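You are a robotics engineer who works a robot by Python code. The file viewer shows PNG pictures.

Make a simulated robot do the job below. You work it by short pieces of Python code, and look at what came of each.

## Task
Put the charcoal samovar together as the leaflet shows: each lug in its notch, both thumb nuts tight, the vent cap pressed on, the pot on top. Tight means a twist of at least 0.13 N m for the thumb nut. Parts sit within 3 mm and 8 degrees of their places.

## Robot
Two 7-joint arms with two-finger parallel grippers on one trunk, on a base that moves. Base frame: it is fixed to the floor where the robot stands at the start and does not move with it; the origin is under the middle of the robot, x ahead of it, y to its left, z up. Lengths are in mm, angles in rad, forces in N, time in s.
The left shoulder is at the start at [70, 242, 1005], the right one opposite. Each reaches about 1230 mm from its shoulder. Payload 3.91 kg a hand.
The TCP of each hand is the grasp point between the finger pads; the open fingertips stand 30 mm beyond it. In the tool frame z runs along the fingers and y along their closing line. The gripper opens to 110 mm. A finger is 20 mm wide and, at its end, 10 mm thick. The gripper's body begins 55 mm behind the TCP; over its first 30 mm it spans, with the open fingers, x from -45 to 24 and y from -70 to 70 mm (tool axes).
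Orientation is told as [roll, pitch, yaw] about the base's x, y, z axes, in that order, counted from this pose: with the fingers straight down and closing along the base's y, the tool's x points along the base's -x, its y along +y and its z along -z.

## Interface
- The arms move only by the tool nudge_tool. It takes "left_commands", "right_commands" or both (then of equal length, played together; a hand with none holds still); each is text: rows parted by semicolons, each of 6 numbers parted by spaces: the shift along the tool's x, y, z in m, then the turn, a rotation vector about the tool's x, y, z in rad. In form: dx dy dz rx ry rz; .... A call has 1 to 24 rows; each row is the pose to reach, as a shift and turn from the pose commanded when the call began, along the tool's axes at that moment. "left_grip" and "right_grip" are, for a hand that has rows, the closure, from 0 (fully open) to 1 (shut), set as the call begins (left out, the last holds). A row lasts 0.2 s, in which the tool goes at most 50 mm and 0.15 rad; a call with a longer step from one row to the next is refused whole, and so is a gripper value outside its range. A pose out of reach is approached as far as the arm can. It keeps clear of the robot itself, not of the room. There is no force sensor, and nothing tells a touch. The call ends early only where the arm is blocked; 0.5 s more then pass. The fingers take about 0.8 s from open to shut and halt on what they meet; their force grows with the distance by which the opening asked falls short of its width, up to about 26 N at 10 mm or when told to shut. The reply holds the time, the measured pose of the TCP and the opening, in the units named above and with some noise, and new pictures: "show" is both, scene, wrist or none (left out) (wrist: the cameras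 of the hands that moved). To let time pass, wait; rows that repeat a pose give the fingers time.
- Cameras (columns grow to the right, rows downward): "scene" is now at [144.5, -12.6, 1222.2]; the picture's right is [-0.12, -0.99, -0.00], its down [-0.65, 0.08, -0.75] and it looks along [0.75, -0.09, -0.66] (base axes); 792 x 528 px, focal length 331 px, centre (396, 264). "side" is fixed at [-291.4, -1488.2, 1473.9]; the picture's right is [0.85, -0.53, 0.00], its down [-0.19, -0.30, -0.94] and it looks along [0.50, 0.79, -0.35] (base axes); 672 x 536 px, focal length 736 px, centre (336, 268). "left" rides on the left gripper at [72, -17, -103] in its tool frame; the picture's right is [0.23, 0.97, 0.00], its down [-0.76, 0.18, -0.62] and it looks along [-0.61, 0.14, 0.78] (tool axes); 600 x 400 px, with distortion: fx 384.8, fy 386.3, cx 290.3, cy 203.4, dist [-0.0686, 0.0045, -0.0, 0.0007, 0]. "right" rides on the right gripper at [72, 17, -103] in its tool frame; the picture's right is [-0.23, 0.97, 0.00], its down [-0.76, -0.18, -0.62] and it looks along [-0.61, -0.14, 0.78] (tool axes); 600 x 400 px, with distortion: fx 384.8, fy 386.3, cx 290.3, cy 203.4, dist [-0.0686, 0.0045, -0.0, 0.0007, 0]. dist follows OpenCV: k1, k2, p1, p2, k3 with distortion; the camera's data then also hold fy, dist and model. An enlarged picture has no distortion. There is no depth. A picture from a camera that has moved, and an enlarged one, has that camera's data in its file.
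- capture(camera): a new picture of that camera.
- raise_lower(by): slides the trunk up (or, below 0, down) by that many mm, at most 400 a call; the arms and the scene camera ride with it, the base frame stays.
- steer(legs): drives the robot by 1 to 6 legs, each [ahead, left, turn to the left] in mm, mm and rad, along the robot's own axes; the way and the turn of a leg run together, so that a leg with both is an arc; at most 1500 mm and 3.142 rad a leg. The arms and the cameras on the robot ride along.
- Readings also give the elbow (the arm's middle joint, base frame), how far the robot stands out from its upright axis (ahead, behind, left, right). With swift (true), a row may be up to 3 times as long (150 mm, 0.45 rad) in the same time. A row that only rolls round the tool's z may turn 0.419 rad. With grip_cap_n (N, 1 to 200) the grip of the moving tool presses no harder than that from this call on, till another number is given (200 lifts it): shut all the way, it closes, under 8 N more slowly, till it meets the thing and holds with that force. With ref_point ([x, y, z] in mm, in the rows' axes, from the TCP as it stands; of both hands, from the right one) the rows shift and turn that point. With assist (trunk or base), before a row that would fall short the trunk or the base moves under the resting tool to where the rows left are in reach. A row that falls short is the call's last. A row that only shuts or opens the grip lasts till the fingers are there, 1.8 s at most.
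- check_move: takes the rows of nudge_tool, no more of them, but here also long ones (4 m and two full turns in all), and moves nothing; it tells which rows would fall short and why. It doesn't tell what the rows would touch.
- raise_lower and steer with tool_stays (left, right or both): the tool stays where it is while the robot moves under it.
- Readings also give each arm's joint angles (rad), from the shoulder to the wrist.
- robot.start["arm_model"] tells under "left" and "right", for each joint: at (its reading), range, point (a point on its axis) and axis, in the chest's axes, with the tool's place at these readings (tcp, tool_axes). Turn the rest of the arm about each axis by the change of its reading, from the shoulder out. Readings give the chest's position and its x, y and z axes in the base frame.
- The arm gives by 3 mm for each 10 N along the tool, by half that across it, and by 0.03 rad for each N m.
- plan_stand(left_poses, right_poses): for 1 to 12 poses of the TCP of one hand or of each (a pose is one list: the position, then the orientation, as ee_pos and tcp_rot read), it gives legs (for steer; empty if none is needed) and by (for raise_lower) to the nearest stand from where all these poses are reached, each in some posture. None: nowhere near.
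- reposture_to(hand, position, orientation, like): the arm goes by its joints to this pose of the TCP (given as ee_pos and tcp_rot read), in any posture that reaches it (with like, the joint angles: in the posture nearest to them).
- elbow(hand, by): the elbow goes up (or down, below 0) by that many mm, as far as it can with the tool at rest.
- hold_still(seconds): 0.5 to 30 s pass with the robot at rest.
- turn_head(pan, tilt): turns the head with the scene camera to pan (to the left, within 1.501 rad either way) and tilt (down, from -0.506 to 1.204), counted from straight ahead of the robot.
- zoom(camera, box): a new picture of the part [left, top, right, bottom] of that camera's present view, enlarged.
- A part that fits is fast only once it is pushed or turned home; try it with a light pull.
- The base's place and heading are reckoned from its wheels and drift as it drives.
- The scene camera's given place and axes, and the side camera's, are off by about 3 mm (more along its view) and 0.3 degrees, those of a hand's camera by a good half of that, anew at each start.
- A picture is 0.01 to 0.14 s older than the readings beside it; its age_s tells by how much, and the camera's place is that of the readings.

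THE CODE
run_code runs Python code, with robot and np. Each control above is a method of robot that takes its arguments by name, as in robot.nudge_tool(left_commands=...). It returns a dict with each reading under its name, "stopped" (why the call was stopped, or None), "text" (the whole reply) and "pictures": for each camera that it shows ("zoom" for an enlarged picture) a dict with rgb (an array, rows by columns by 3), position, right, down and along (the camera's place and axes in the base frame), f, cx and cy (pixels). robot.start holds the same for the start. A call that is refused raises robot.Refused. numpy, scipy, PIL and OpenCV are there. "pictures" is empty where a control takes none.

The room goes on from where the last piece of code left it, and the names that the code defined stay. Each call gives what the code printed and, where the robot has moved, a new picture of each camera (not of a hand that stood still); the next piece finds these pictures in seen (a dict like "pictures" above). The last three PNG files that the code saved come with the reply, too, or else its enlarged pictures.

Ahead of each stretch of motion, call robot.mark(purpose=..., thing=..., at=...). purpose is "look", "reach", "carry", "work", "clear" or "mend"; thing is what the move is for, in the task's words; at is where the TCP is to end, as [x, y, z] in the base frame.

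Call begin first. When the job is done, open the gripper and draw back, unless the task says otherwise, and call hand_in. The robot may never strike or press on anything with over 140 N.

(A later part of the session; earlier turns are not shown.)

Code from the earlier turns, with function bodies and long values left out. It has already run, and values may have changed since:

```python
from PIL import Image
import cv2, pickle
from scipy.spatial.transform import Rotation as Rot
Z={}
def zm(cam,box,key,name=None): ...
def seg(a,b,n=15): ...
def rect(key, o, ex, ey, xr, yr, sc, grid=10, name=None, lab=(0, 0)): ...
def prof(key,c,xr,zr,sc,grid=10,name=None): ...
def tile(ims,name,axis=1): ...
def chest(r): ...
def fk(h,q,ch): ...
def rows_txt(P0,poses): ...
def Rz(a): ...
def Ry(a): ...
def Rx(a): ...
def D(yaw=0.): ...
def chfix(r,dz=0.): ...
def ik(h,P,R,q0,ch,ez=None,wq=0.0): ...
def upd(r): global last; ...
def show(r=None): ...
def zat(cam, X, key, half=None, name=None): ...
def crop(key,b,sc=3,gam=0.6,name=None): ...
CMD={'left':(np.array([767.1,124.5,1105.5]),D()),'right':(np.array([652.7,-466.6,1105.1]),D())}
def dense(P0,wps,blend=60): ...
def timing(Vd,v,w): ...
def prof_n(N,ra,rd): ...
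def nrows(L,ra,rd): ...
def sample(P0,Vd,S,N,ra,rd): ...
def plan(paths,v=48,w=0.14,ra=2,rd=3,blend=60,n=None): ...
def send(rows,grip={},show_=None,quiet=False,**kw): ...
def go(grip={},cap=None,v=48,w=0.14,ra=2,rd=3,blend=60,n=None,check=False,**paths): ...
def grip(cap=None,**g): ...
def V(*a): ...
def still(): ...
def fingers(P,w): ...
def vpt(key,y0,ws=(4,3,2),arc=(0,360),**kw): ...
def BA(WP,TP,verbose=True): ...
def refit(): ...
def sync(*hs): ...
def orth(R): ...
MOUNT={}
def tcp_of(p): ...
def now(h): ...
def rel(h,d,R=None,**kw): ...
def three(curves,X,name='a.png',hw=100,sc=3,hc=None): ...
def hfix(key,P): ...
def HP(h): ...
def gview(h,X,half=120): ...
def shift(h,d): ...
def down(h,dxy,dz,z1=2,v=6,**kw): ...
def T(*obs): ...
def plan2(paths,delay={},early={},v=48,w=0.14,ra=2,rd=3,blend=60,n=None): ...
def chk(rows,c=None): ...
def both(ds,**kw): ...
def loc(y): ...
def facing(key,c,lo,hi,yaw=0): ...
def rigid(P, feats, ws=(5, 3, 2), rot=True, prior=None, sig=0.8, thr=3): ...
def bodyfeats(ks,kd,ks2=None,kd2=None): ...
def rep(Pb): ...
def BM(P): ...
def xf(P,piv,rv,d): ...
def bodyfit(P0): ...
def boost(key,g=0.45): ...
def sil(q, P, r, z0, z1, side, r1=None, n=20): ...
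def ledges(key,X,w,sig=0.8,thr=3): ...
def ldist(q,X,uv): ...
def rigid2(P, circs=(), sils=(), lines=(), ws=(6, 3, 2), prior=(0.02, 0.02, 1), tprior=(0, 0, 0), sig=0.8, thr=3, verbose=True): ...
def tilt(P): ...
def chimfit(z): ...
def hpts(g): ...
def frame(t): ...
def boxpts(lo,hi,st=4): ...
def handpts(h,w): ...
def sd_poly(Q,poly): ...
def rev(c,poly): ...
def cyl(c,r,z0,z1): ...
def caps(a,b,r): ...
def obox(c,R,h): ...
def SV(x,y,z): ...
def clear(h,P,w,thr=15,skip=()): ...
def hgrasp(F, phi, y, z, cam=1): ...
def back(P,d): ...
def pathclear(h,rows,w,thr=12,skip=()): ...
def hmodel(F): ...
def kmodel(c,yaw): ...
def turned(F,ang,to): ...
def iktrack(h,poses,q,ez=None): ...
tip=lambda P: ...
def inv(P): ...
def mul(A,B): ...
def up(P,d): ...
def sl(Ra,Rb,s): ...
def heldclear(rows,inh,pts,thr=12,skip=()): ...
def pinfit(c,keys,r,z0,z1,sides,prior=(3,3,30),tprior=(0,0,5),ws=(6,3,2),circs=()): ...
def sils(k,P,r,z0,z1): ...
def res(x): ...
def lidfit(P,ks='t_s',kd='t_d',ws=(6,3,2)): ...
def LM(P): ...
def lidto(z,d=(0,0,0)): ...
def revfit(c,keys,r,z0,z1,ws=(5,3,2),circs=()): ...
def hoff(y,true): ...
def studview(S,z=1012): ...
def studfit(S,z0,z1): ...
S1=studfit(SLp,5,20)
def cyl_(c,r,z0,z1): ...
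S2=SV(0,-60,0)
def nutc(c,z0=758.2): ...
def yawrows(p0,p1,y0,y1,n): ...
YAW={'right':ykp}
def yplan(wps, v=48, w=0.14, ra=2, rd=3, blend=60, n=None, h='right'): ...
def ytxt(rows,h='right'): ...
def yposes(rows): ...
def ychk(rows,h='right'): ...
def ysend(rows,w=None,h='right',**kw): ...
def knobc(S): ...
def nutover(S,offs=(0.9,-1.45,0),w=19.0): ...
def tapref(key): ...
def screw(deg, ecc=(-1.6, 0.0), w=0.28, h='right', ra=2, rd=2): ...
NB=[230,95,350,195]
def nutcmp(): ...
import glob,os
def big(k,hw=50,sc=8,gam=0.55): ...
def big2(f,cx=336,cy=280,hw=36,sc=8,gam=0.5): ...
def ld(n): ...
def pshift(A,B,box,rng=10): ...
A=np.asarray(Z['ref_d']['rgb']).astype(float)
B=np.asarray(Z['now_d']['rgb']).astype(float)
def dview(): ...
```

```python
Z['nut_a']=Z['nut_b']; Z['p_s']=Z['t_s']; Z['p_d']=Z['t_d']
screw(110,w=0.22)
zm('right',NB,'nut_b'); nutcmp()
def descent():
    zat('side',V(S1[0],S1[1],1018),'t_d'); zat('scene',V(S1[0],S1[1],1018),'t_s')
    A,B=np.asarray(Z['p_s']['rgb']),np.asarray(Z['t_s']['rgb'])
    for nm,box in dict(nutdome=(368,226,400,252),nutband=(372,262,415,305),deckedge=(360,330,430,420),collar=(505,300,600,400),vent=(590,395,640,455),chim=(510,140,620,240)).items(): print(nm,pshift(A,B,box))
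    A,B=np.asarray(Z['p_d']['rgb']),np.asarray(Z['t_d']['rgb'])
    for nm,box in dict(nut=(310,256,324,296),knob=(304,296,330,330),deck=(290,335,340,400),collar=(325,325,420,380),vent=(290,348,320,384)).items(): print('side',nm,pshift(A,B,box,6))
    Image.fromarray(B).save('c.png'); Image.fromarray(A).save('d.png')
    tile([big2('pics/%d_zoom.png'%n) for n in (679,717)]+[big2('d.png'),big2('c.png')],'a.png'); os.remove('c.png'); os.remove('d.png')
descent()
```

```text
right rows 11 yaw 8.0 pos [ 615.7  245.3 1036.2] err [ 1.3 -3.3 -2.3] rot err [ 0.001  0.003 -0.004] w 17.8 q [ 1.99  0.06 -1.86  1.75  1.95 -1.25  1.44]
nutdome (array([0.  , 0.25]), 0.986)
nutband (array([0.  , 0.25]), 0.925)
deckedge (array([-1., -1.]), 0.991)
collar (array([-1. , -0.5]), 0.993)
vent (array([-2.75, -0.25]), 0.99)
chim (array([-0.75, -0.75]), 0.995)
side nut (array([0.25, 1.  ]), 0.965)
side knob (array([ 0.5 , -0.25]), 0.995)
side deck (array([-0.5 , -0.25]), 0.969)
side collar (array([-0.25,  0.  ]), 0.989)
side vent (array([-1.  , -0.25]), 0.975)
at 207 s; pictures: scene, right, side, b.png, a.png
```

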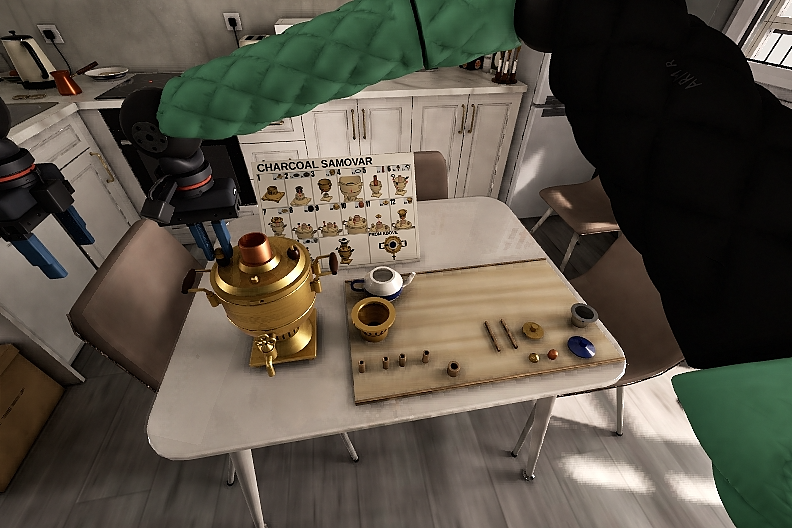

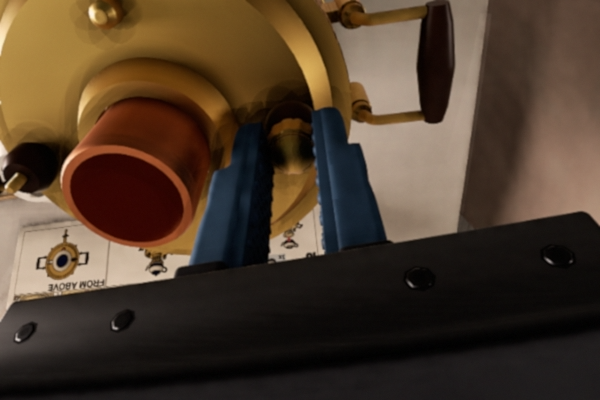

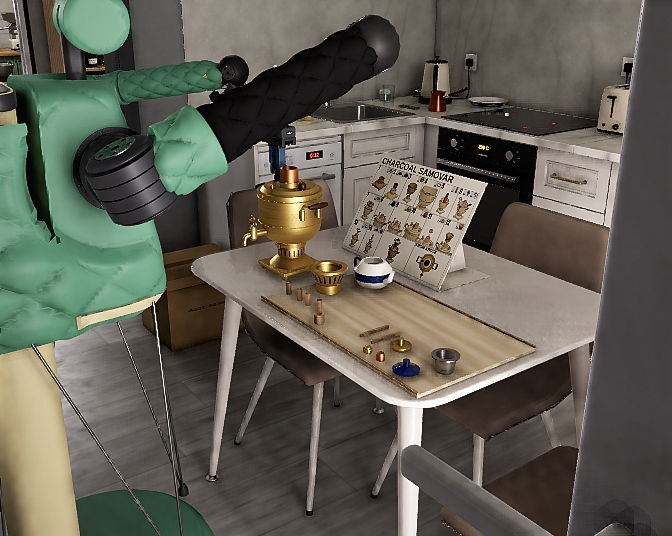

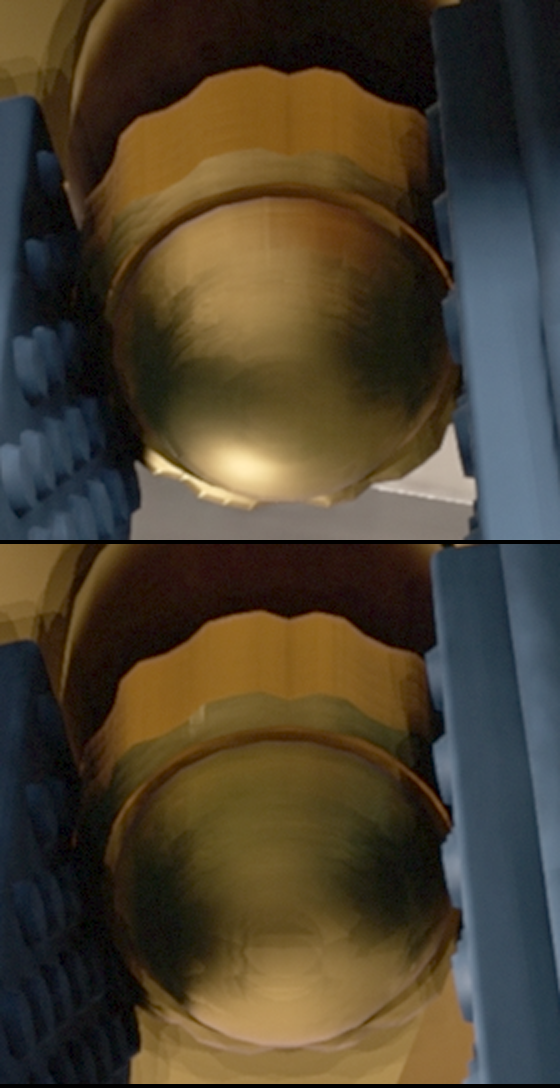

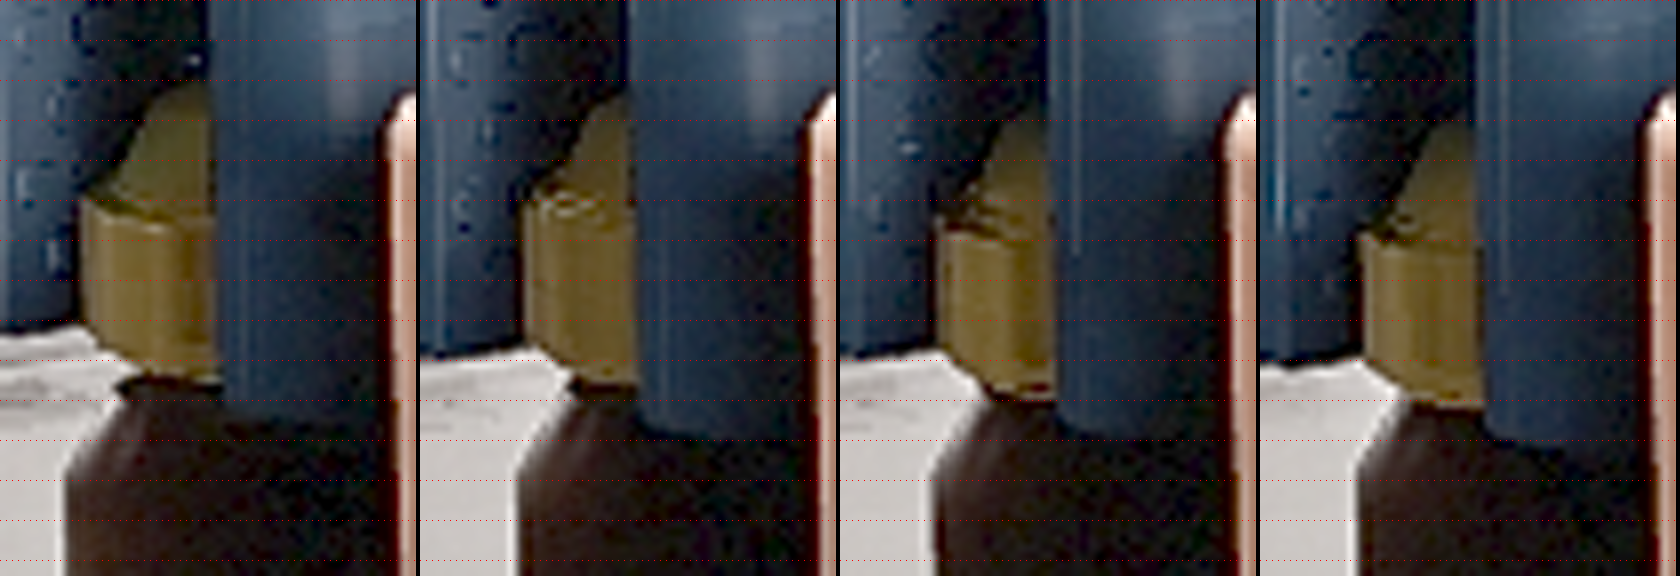

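```python
Z['nut_a']=Z['nut_b']; Z['ref_d']=zat('side',SV(0,0,870),'now_d',90)
screw(84,w=0.18)
zm('right',NB,'nut_b'); nutcmp()
zat('side',SV(0,0,870),'now_d',90); dview()
```

```text
right rows 10 yaw -76.0 pos [ 615.9  250.  1035. ] err [ 0.3 -0.4 -3.5] rot err [0.002 0.002 0.001] w 17.8 q [ 2.16 -0.01 -2.03  1.74  2.14 -1.08  2.79]
at 210 s; pictures: scene, right, side, b.png, a.png
```

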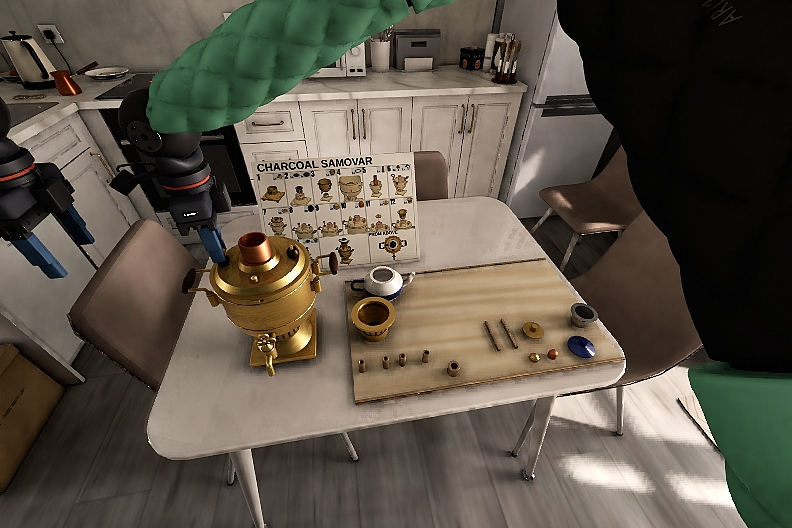

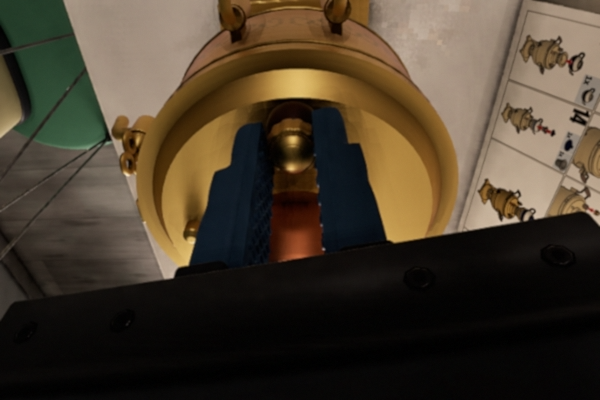

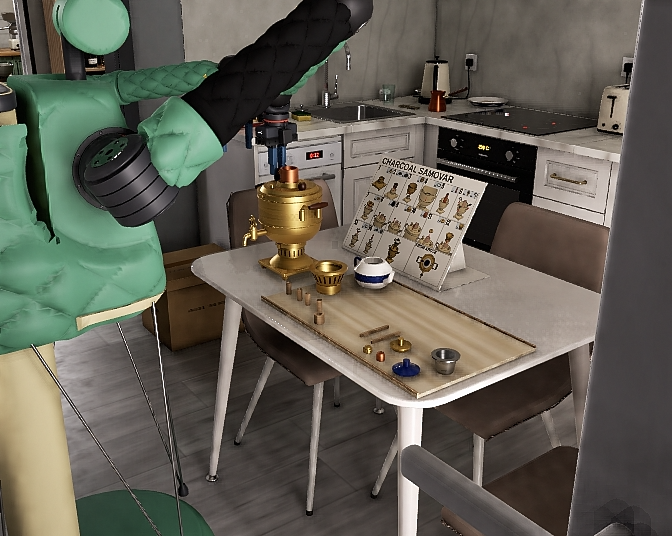

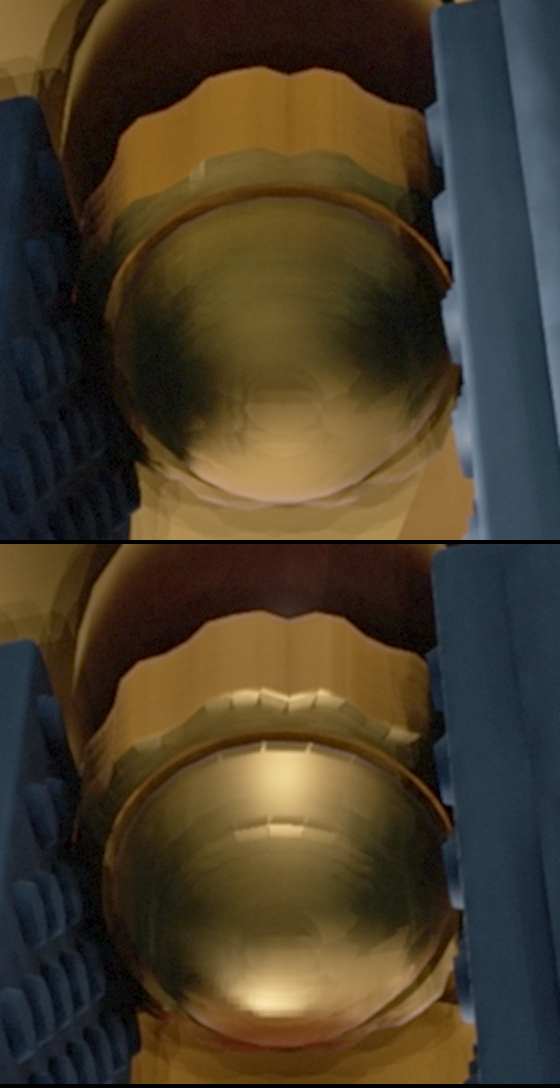

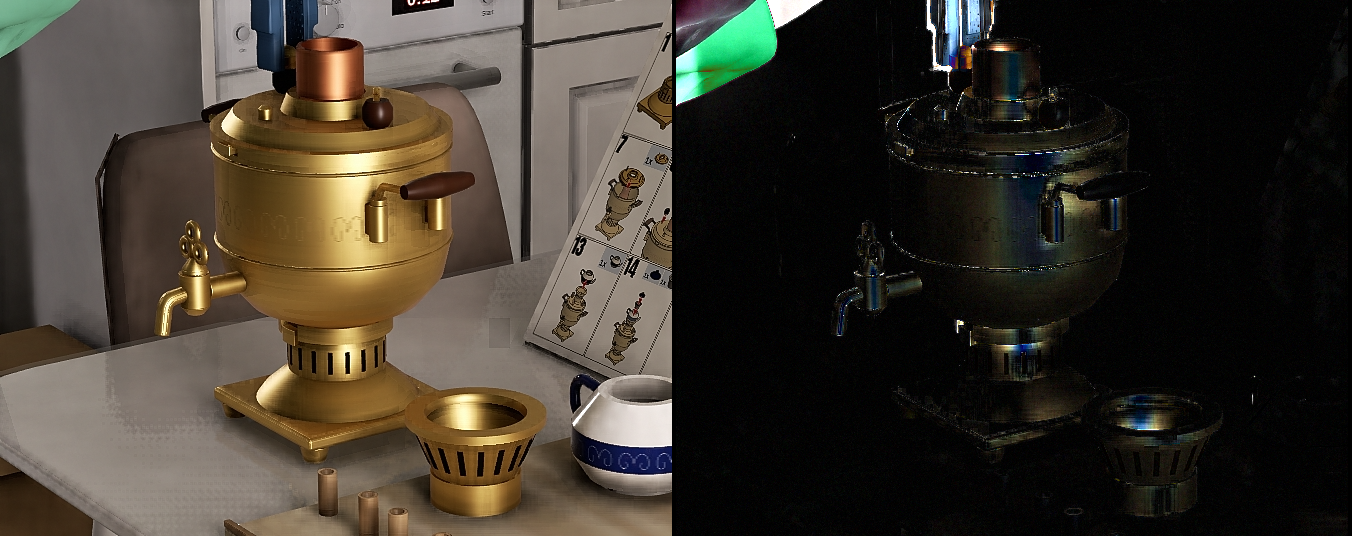

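```python
ysend([(CMD['right'][0]+[0,0,-0.6],YAW['right'])],w=28)
zat('side',V(S1[0],S1[1],1008),'g_d'); zat('side',V(S2[0],S2[1],1008),'g_s')
tile([big('g_d',50,7),big('g_s',50,7)],'a.png')
screw(-314,w=0.4)
grip(right=0)
zm('right',NB,'nut_a')
screw(120,w=0.22)
zm('right',NB,'nut_b'); nutcmp()
```

```text
right rows 1 yaw -76.0 pos [ 615.8  248.6 1037. ] err [ 0.2 -1.8 -0.9] rot err [0.    0.003 0.001] w 27.6 q [ 2.16 -0.01 -2.03  1.74  2.14 -1.08  2.79]
right rows 16 yaw 238.0 pos [ 617.   248.4 1035.8] err [ 0.2 -1.8 -2.1] rot err [-0.006  0.002  0.006] w 27.6 q [ 1.71  0.1  -1.59  1.74  1.7  -1.55 -2.52]
right rows 1 pos [ 617.7  247.1 1035.2] err [ 0.9 -3.1 -2.7] rot err [ 0.002 -0.     0.006] w 18.0 q [ 1.71  0.1  -1.58  1.74  1.7  -1.54 -2.52] el [606.1, -260.2, 1237.9]
right rows 12 yaw 118.0 pos [ 615.7  246.6 1035.8] err [-1.  -0.8 -2.1] rot err [ 0.001 -0.001  0.002] w 18.0 q [ 1.83  0.09 -1.69  1.75  1.79 -1.43 -0.44]
at 218 s; pictures: scene, right, side, a.png, b.png
```

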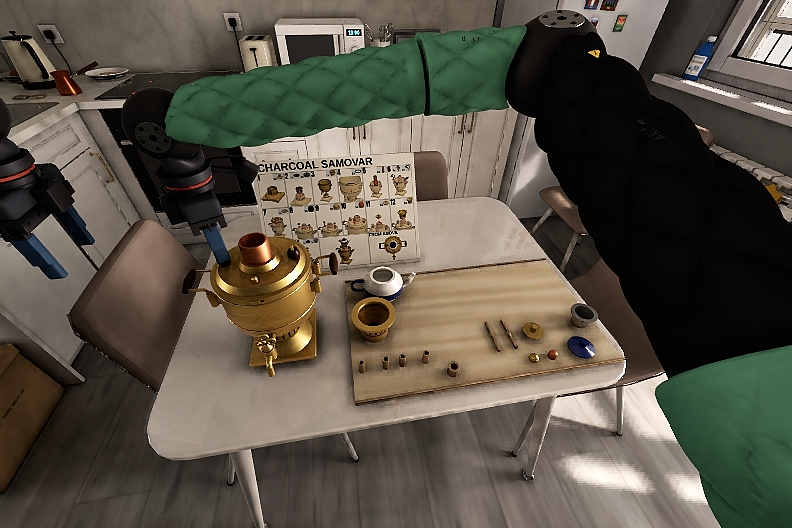

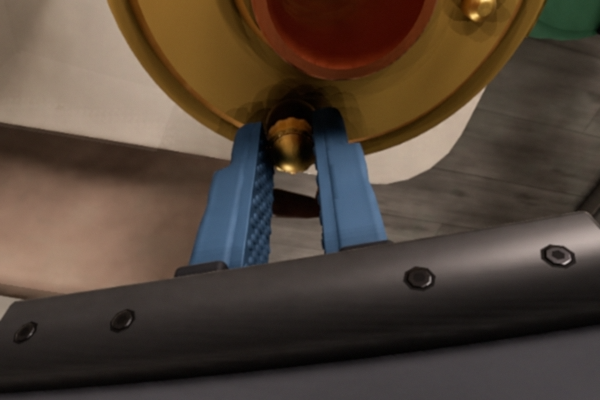

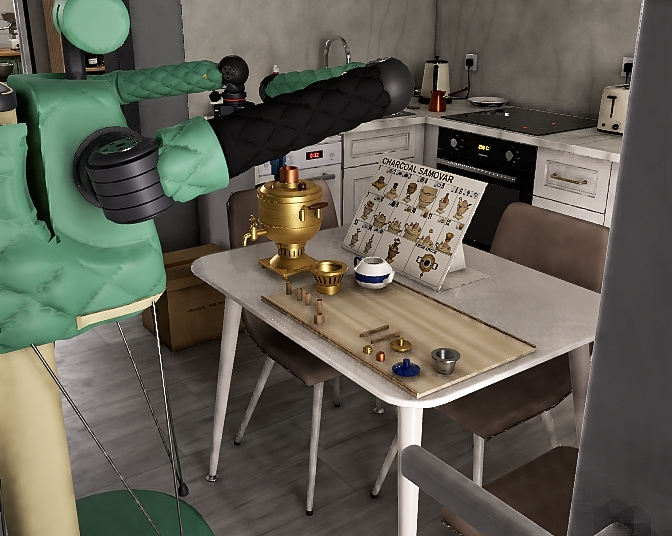

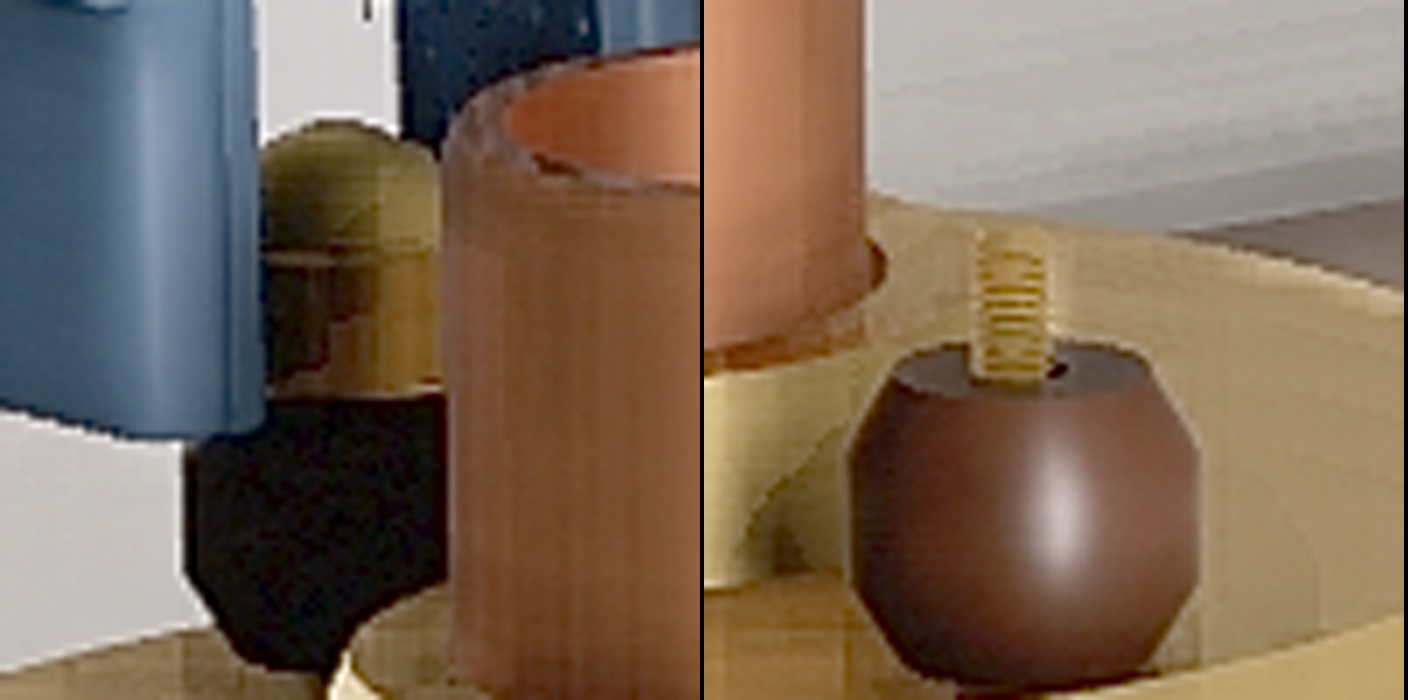

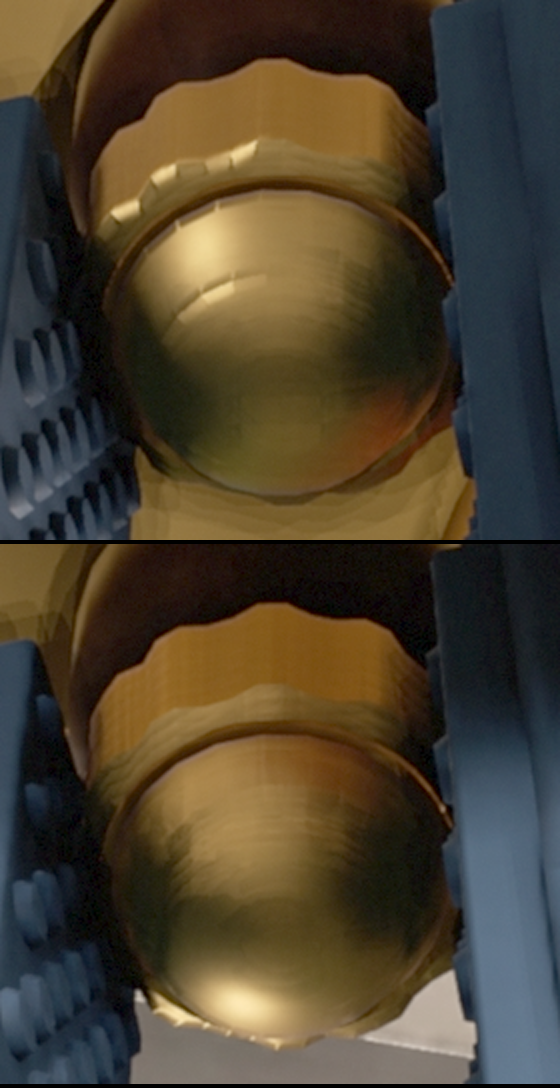

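```python
Z['nut_a']=Z['nut_b']; Z['p_s']=Z['t_s']; Z['p_d']=Z['t_d']
screw(110,w=0.2)
zm('right',NB,'nut_b'); nutcmp(); descent()
```

```text
right rows 12 yaw 8.0 pos [ 615.8  246.4 1037. ] err [ 1.4 -2.2 -0.9] rot err [ 0.004 -0.005  0.006] w 17.6 q [ 1.98  0.06 -1.85  1.75  1.93 -1.26  1.43]
nutdome (array([2.25, 1.75]), 0.974)
nutband (array([3.  , 1.75]), 0.912)
deckedge (array([1., 1.]), 0.991)
collar (array([1.25, 2.25]), 0.989)
vent (array([-1. ,  3.5]), 0.988)
chim (array([2.25, 1.5 ]), 0.992)
side nut (array([0.25, 0.75]), 0.967)
side knob (array([0., 0.]), 0.997)
side deck (array([-1.5,  0.5]), 0.964)
side collar (array([-1.25,  0.75]), 0.988)
side vent (array([-2. ,  0.5]), 0.984)
at 220 s; pictures: scene, right, side, b.png, a.png
```

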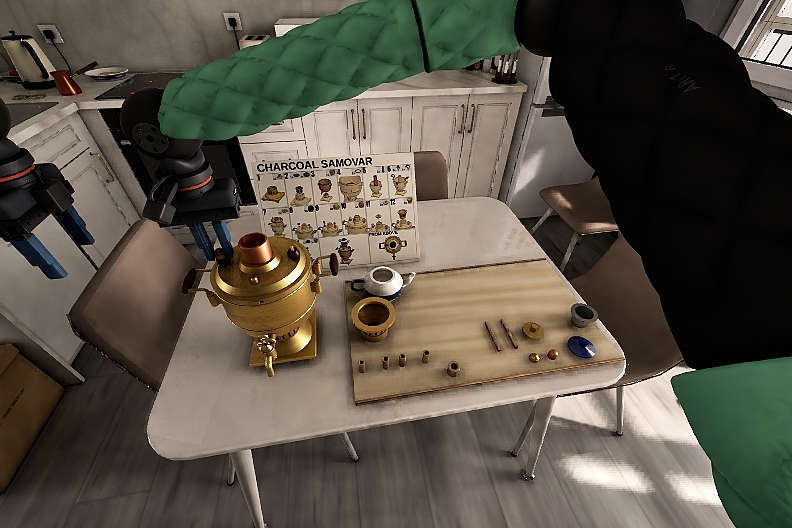

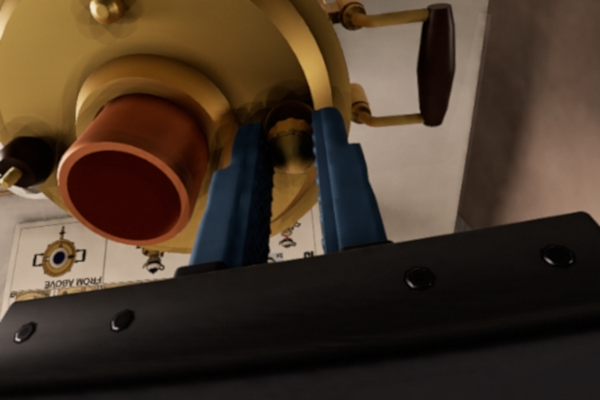

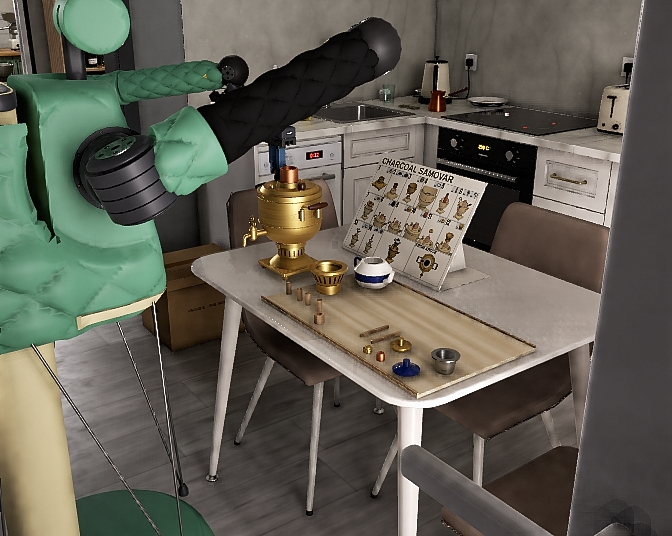

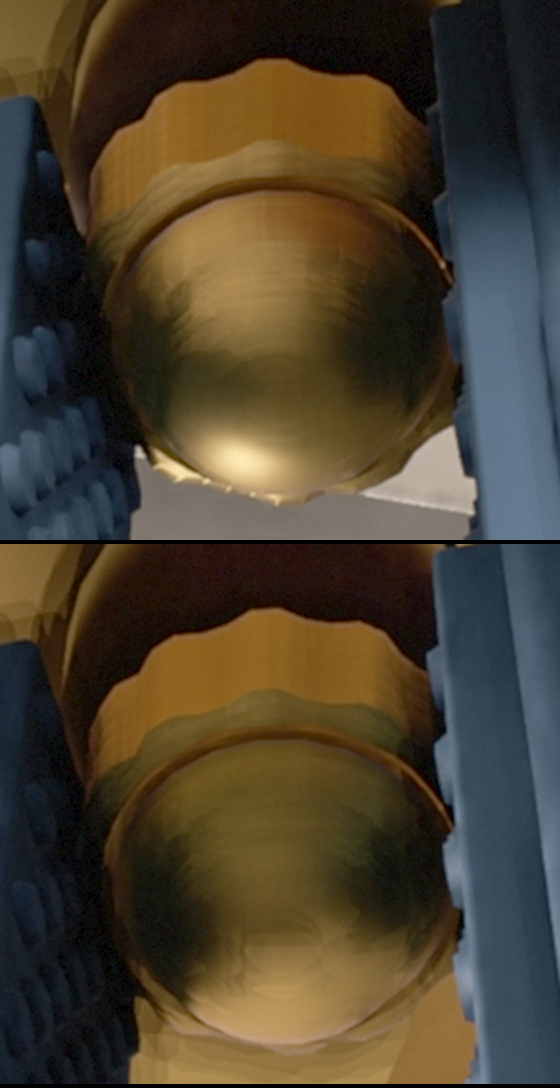

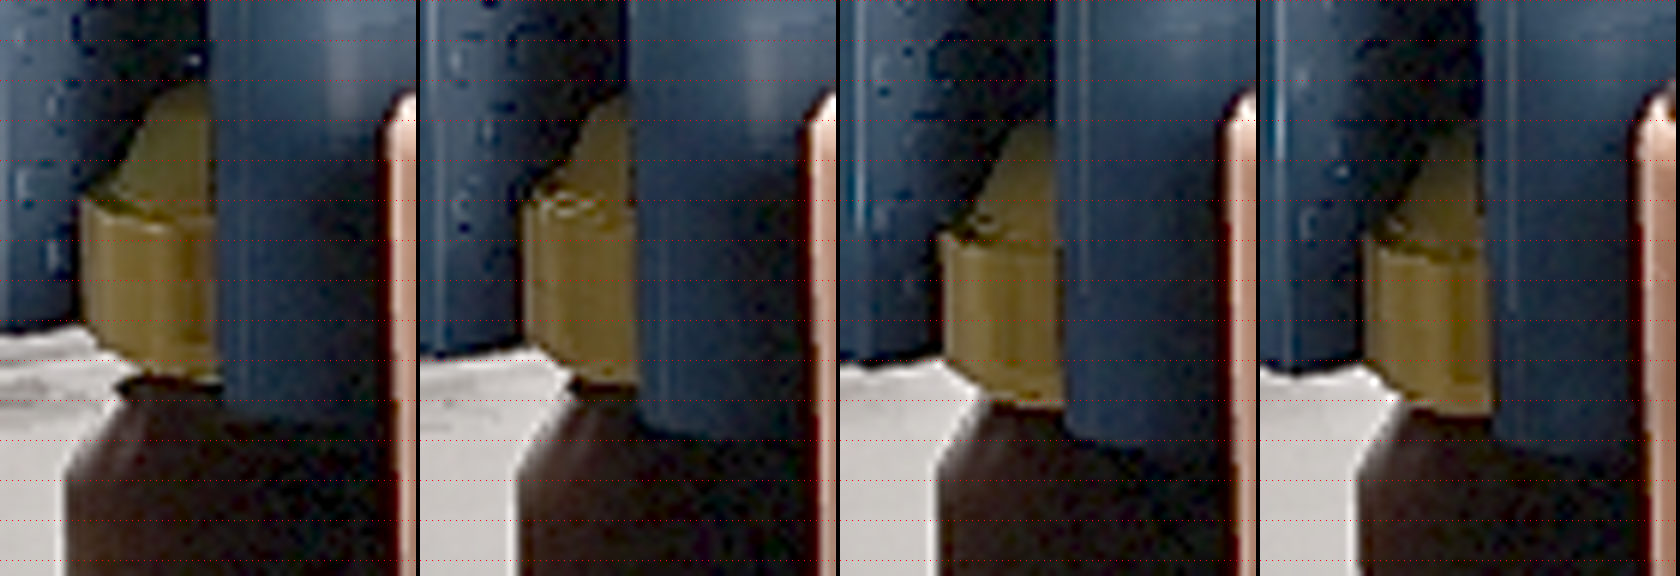

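```python
Z['nut_a']=Z['nut_b']; Z['p_s']=Z['t_s']; Z['p_d']=Z['t_d']
Z['ref0_d']=Z['ref_d']
zat('side',SV(0,0,870),'now_d',90)
A=np.asarray(Z['ref0_d']['rgb']);B=np.asarray(Z['now_d']['rgb'])
BOX=dict(tap=(150,215,250,340),baseL=(205,375,260,425),baseF=(280,425,350,470),handleR=(360,165,480,250),lidlug=(215,135,250,165),knobR=(355,90,400,135),chim=(290,34,370,70),vent=(252,100,280,128))
def parts(ref='ref0_d'):
    zat('side',SV(0,0,870),'now_d',90)
    A=np.asarray(Z[ref]['rgb']);B=np.asarray(Z['now_d']['rgb'])
    print({nm:tuple(pshift(A,B,b,14)[0]) for nm,b in BOX.items()})
parts()
screw(12,w=0.06)
zm('right',NB,'nut_b'); nutcmp(); parts(); dview()
```

```text
{'tap': (np.float64(-0.75), np.float64(0.5)), 'baseL': (np.float64(0.0), np.float64(0.0)), 'baseF': (np.float64(0.0), np.float64(0.0)), 'handleR': (np.float64(-1.25), np.float64(0.75)), 'lidlug': (np.float64(-1.75), np.float64(0.0)), 'knobR': (np.float64(-2.0), np.float64(0.75)), 'chim': (np.float64(-0.5), np.float64(0.0)), 'vent': (np.float64(-1.5), np.float64(0.25))}
right rows 6 yaw -4.0 pos [ 615.4  247.1 1035.7] err [ 1.  -1.9 -2.2] rot err [0.002 0.001 0.007] w 17.7 q [ 2.    0.06 -1.87  1.75  1.96 -1.24  1.63]
{'tap': (np.float64(-0.75), np.float64(0.0)), 'baseL': (np.float64(0.0), np.float64(0.0)), 'baseF': (np.float64(0.0), np.float64(0.0)), 'handleR': (np.float64(-1.0), np.float64(0.5)), 'lidlug': (np.float64(-1.0), np.float64(-0.25)), 'knobR': (np.float64(-1.5), np.float64(0.25)), 'chim': (np.float64(0.25), np.float64(0.25)), 'vent': (np.float64(-1.0), np.float64(0.0))}
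at 222 s; pictures: scene, right, side, b.png, a.png
```

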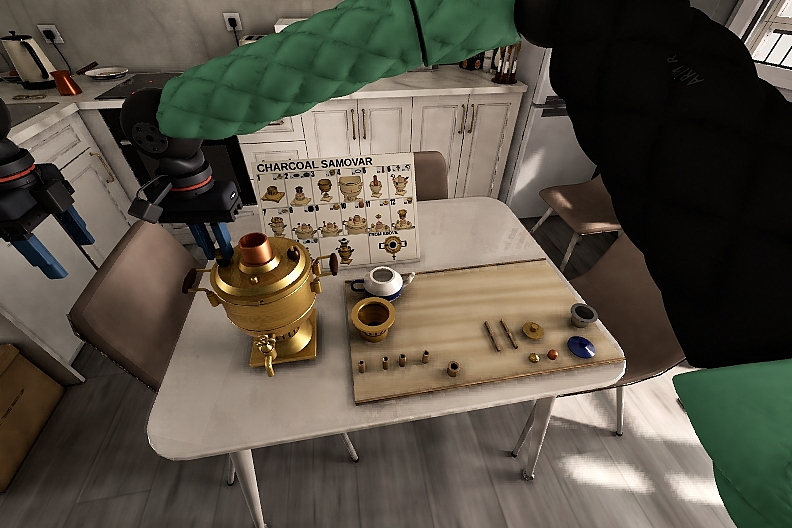

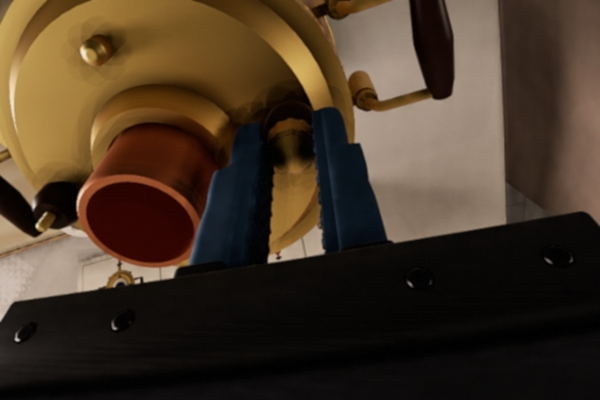

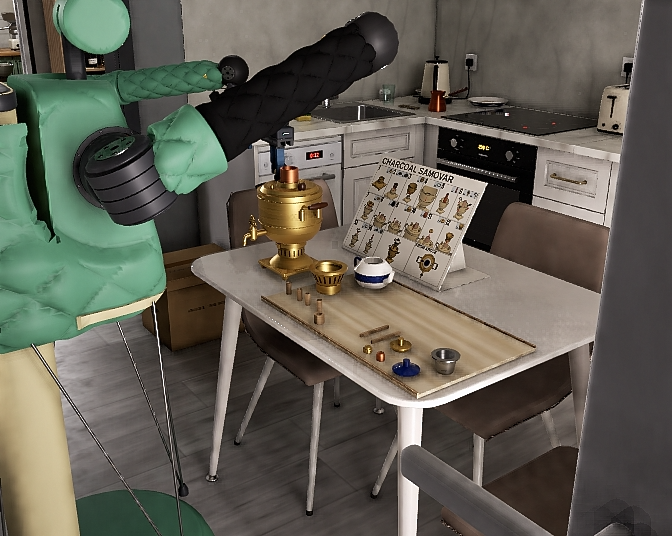

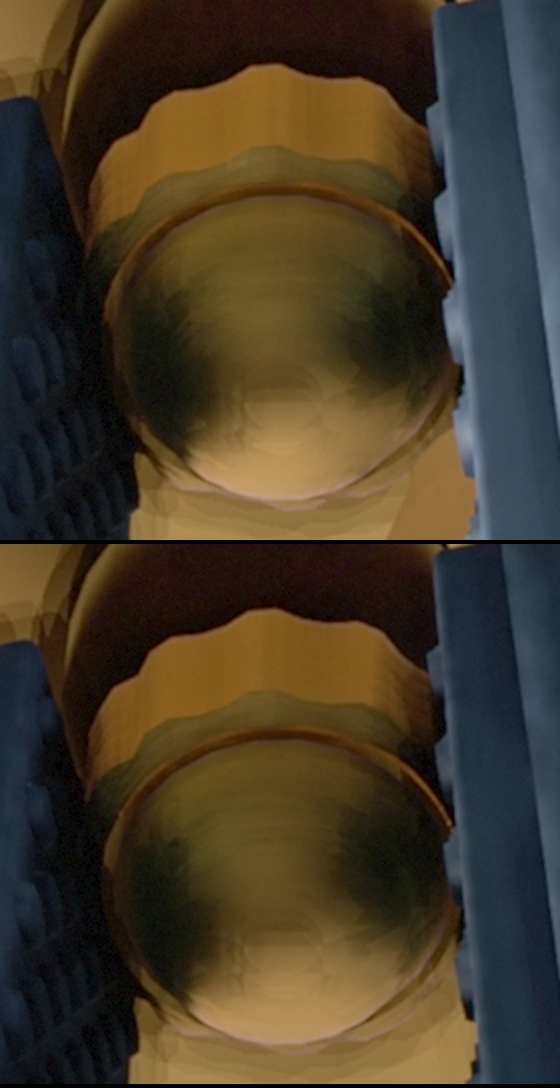

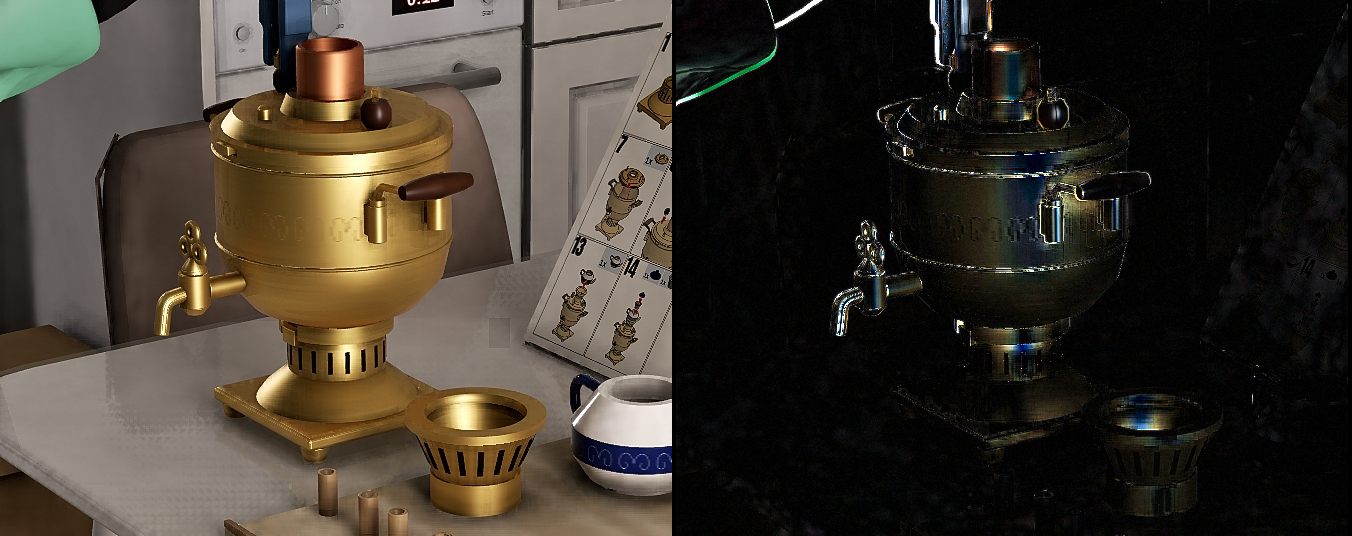

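```python
fr=sorted(glob.glob('pics/*right*.png'),key=lambda s:int(os.path.basename(s).split('_')[0]))
print([os.path.basename(f) for f in fr[-42:]])
ims=[np.asarray(Image.open(f).convert('RGB').resize((200,133))) for f in fr[-42:]]
tile([tile(ims[i:i+7],None) for i in range(0,42,7)],'a.png',0)
R_=[]
for i in range(12):
    p=robot.capture(camera='right')['pictures']['right']; Rm=np.array([p['right'],p['down'],p['along']]).T@MOUNT['right'][1].T
    U,_,Vt=np.linalg.svd(Rm); R_.append(Rot.from_matrix(U@Vt@CMD['right'][1].T).as_rotvec())
print(np.round(R_,4))
```

```text
['564_right.png', '570_right.png', '578_right.png', '584_right.png', '585_right.png', '587_right.png', '593_right.png', '599_right.png', '602_right.png', '608_right.png', '610_right.png', '616_right.png', '622_right.png', '626_right.png', '632_right.png', '635_right.png', '641_right.png', '644_right.png', '650_right.png', '652_right.png', '658_right.png', '660_right.png', '666_right.png', '674_right.png', '680_right.png', '685_right.png', '691_right.png', '698_right.png', '704_right.png', '709_right.png', '712_right.png', '718_right.png', '729_right.png', '740_right.png', '747_right.png', '752_right.png', '761_right.png', '768_right.png', '775_right.png', '786_right.png', '793_right.png', '802_right.png']
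[[0.    0.002 0.003]
 [0.    0.002 0.003]
 [0.    0.002 0.003]
 [0.    0.002 0.003]
 [0.    0.002 0.003]
 [0.    0.002 0.003]
 [0.    0.002 0.003]
 [0.    0.002 0.003]
 [0.    0.002 0.003]
 [0.    0.002 0.003]
 [0.    0.002 0.003]
 [0.    0.002 0.003]]
at 222 s; pictures: a.png
```

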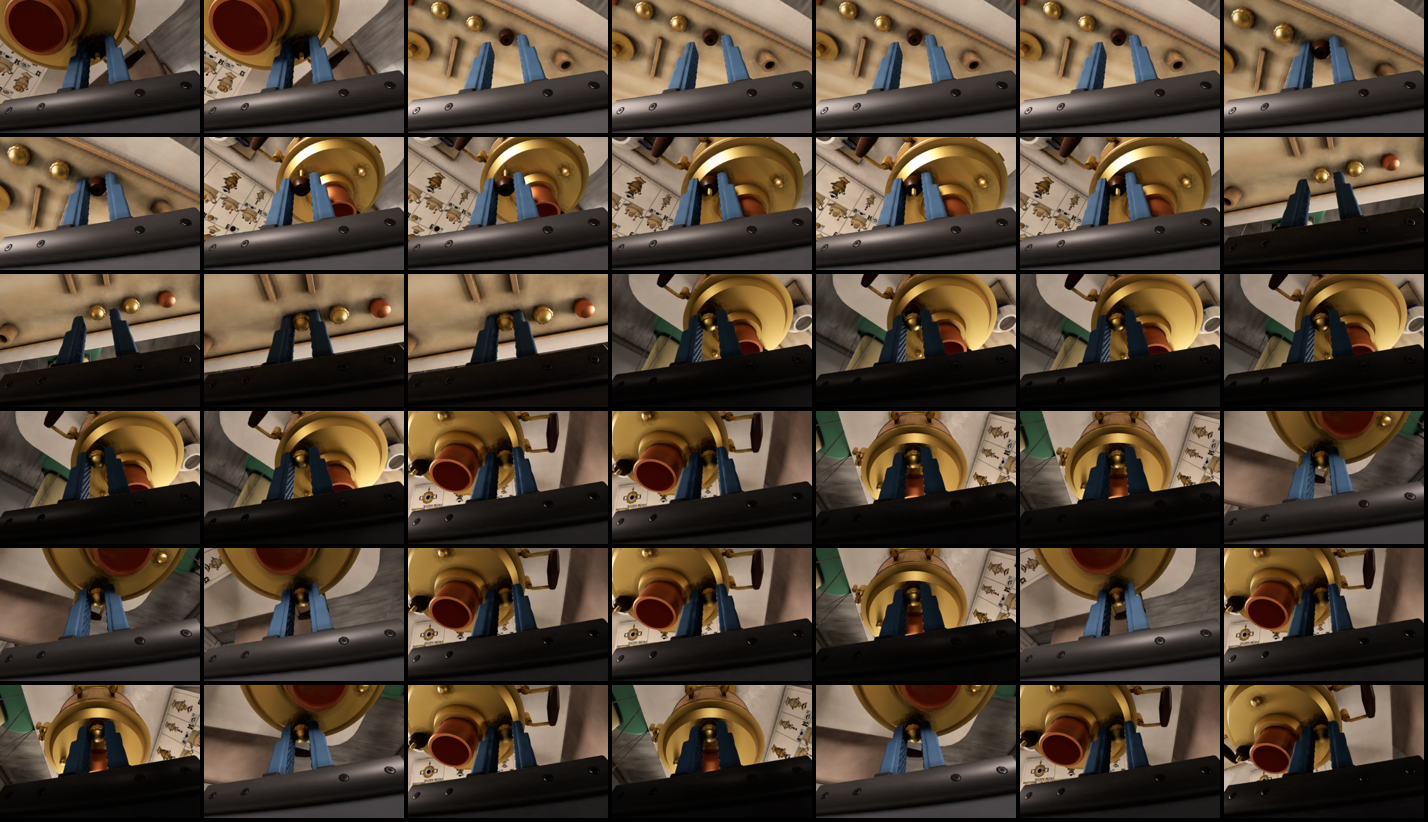

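```python
from scipy.optimize import least_squares
Kc=np.array([[384.8,0,290.3],[0,386.3,203.4],[0,0,1]]); dc=np.array([-0.0686,0.0045,0,0.0007,0])
def flowfit(A,B,P,regions):
    # regions: list of (mask box, world z of the surface); returns world rotvec (about the TCP) of the hand from A to B
    g=lambda im: (lambda a:(a-cv2.GaussianBlur(a,(0,0),8)))(cv2.GaussianBlur(np.log(cv2.cvtColor(im,cv2.COLOR_RGB2GRAY).astype(np.float32)+8),(0,0),1.0))
    a,b=g(A),g(B); t,Rm=MOUNT['right']; o=P[0]+P[1]@t; Rc=P[1]@Rm
    U=[];X=[]
    for (x0,y0,x1,y1),z in regions:
        uu,vv=np.meshgrid(np.arange(x0,x1),np.arange(y0,y1)); u=np.c_[uu.ravel(),vv.ravel()].astype(np.float64)
        n=cv2.undistortPoints(u[:,None],Kc,dc)[:,0]; d=np.c_[n,np.ones(len(n))]@Rc.T
        X.append(o+d*((z-o[2])/d[:,2])[:,None]); U.append(u)
    U=np.vstack(U);X=np.vstack(X); va=a[U[:,1].astype(int),U[:,0].astype(int)]
    from scipy.ndimage import map_coordinates
    def res(p):
        Rr=Rot.from_rotvec(p[:3]/1000).as_matrix(); o2=P[0]+Rr@P[1]@t+p[3:]; Xc=(X-o2)@(Rr@Rc)
        uv=cv2.projectPoints(Xc,np.zeros(3),np.zeros(3),Kc,dc)[0][:,0]
        return np.r_[map_coordinates(b,[uv[:,1],uv[:,0]],order=1,mode='nearest')-va,p[3:]*0.3]
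    s=least_squares(res,np.zeros(6),diff_step=None,x_scale=1,jac=lambda p:np.stack([(res(p+0.2*e)-res(p-0.2*e))/0.4 for e in np.eye(6)],1),loss='soft_l1',f_scale=0.05,max_nfev=30)
    return s.x.round(2),round(float(np.sqrt(np.mean(s.fun**2))/va.std()),2)
L_=lambda n: np.asarray(Image.open('pics/%d_right.png'%n).convert('RGB'))
P8=(V(614.4,248.6,1038.5),D(np.radians(8)))
reg=[((15,240,100,288),790),((105,255,172,270),790),((455,10,500,205),750),((500,10,595,200),700)]
for n in (680,718,747,793): print(n,flowfit(L_(768),L_(n),P8,reg))
```

```text
680 (array([ 4.01, -2.11,  6.43, -1.25, -0.17,  1.34]), 0.12)
718 (array([-2.75,  0.13,  1.39, -0.27,  0.12,  1.  ]), 0.09)
747 (array([ 1.67, -2.07,  0.51, -0.57, -0.21,  0.58]), 0.09)
793 (array([ 3.8 , -8.62, 10.57, -0.23, -1.63, -0.74]), 0.18)
at 222 s; pictures: none, as the robot has not moved
```

```python
Z['nut_a']=Z['nut_b']
def parts(ref='ref0_d'):
    zat('side',SV(0,0,870),'now_d',90)
    A=np.asarray(Z[ref]['rgb']);B=np.asarray(Z['now_d']['rgb'])
    print({nm:pshift(A,B,b,14)[0].tolist() for nm,b in BOX.items()})
screw(15,w=0.07)
zm('right',NB,'nut_b'); nutcmp(); parts(); dview()
```

```text
right rows 6 yaw -19.0 pos [ 614.7  249.1 1035.2] err [ 0.3 -0.3 -2.7] rot err [-0.    -0.001  0.01 ] w 18.1 q [ 2.03  0.04 -1.9   1.75  1.99 -1.21  1.88]
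{'tap': [-1.0, 0.0], 'baseL': [0.0, 0.0], 'baseF': [0.0, 0.0], 'handleR': [-1.5, 0.25], 'lidlug': [-1.75, -0.25], 'knobR': [-2.25, 0.25], 'chim': [-0.5, 0.0], 'vent': [-1.75, 0.0]}
at 223 s; pictures: scene, right, side, b.png, a.png
```

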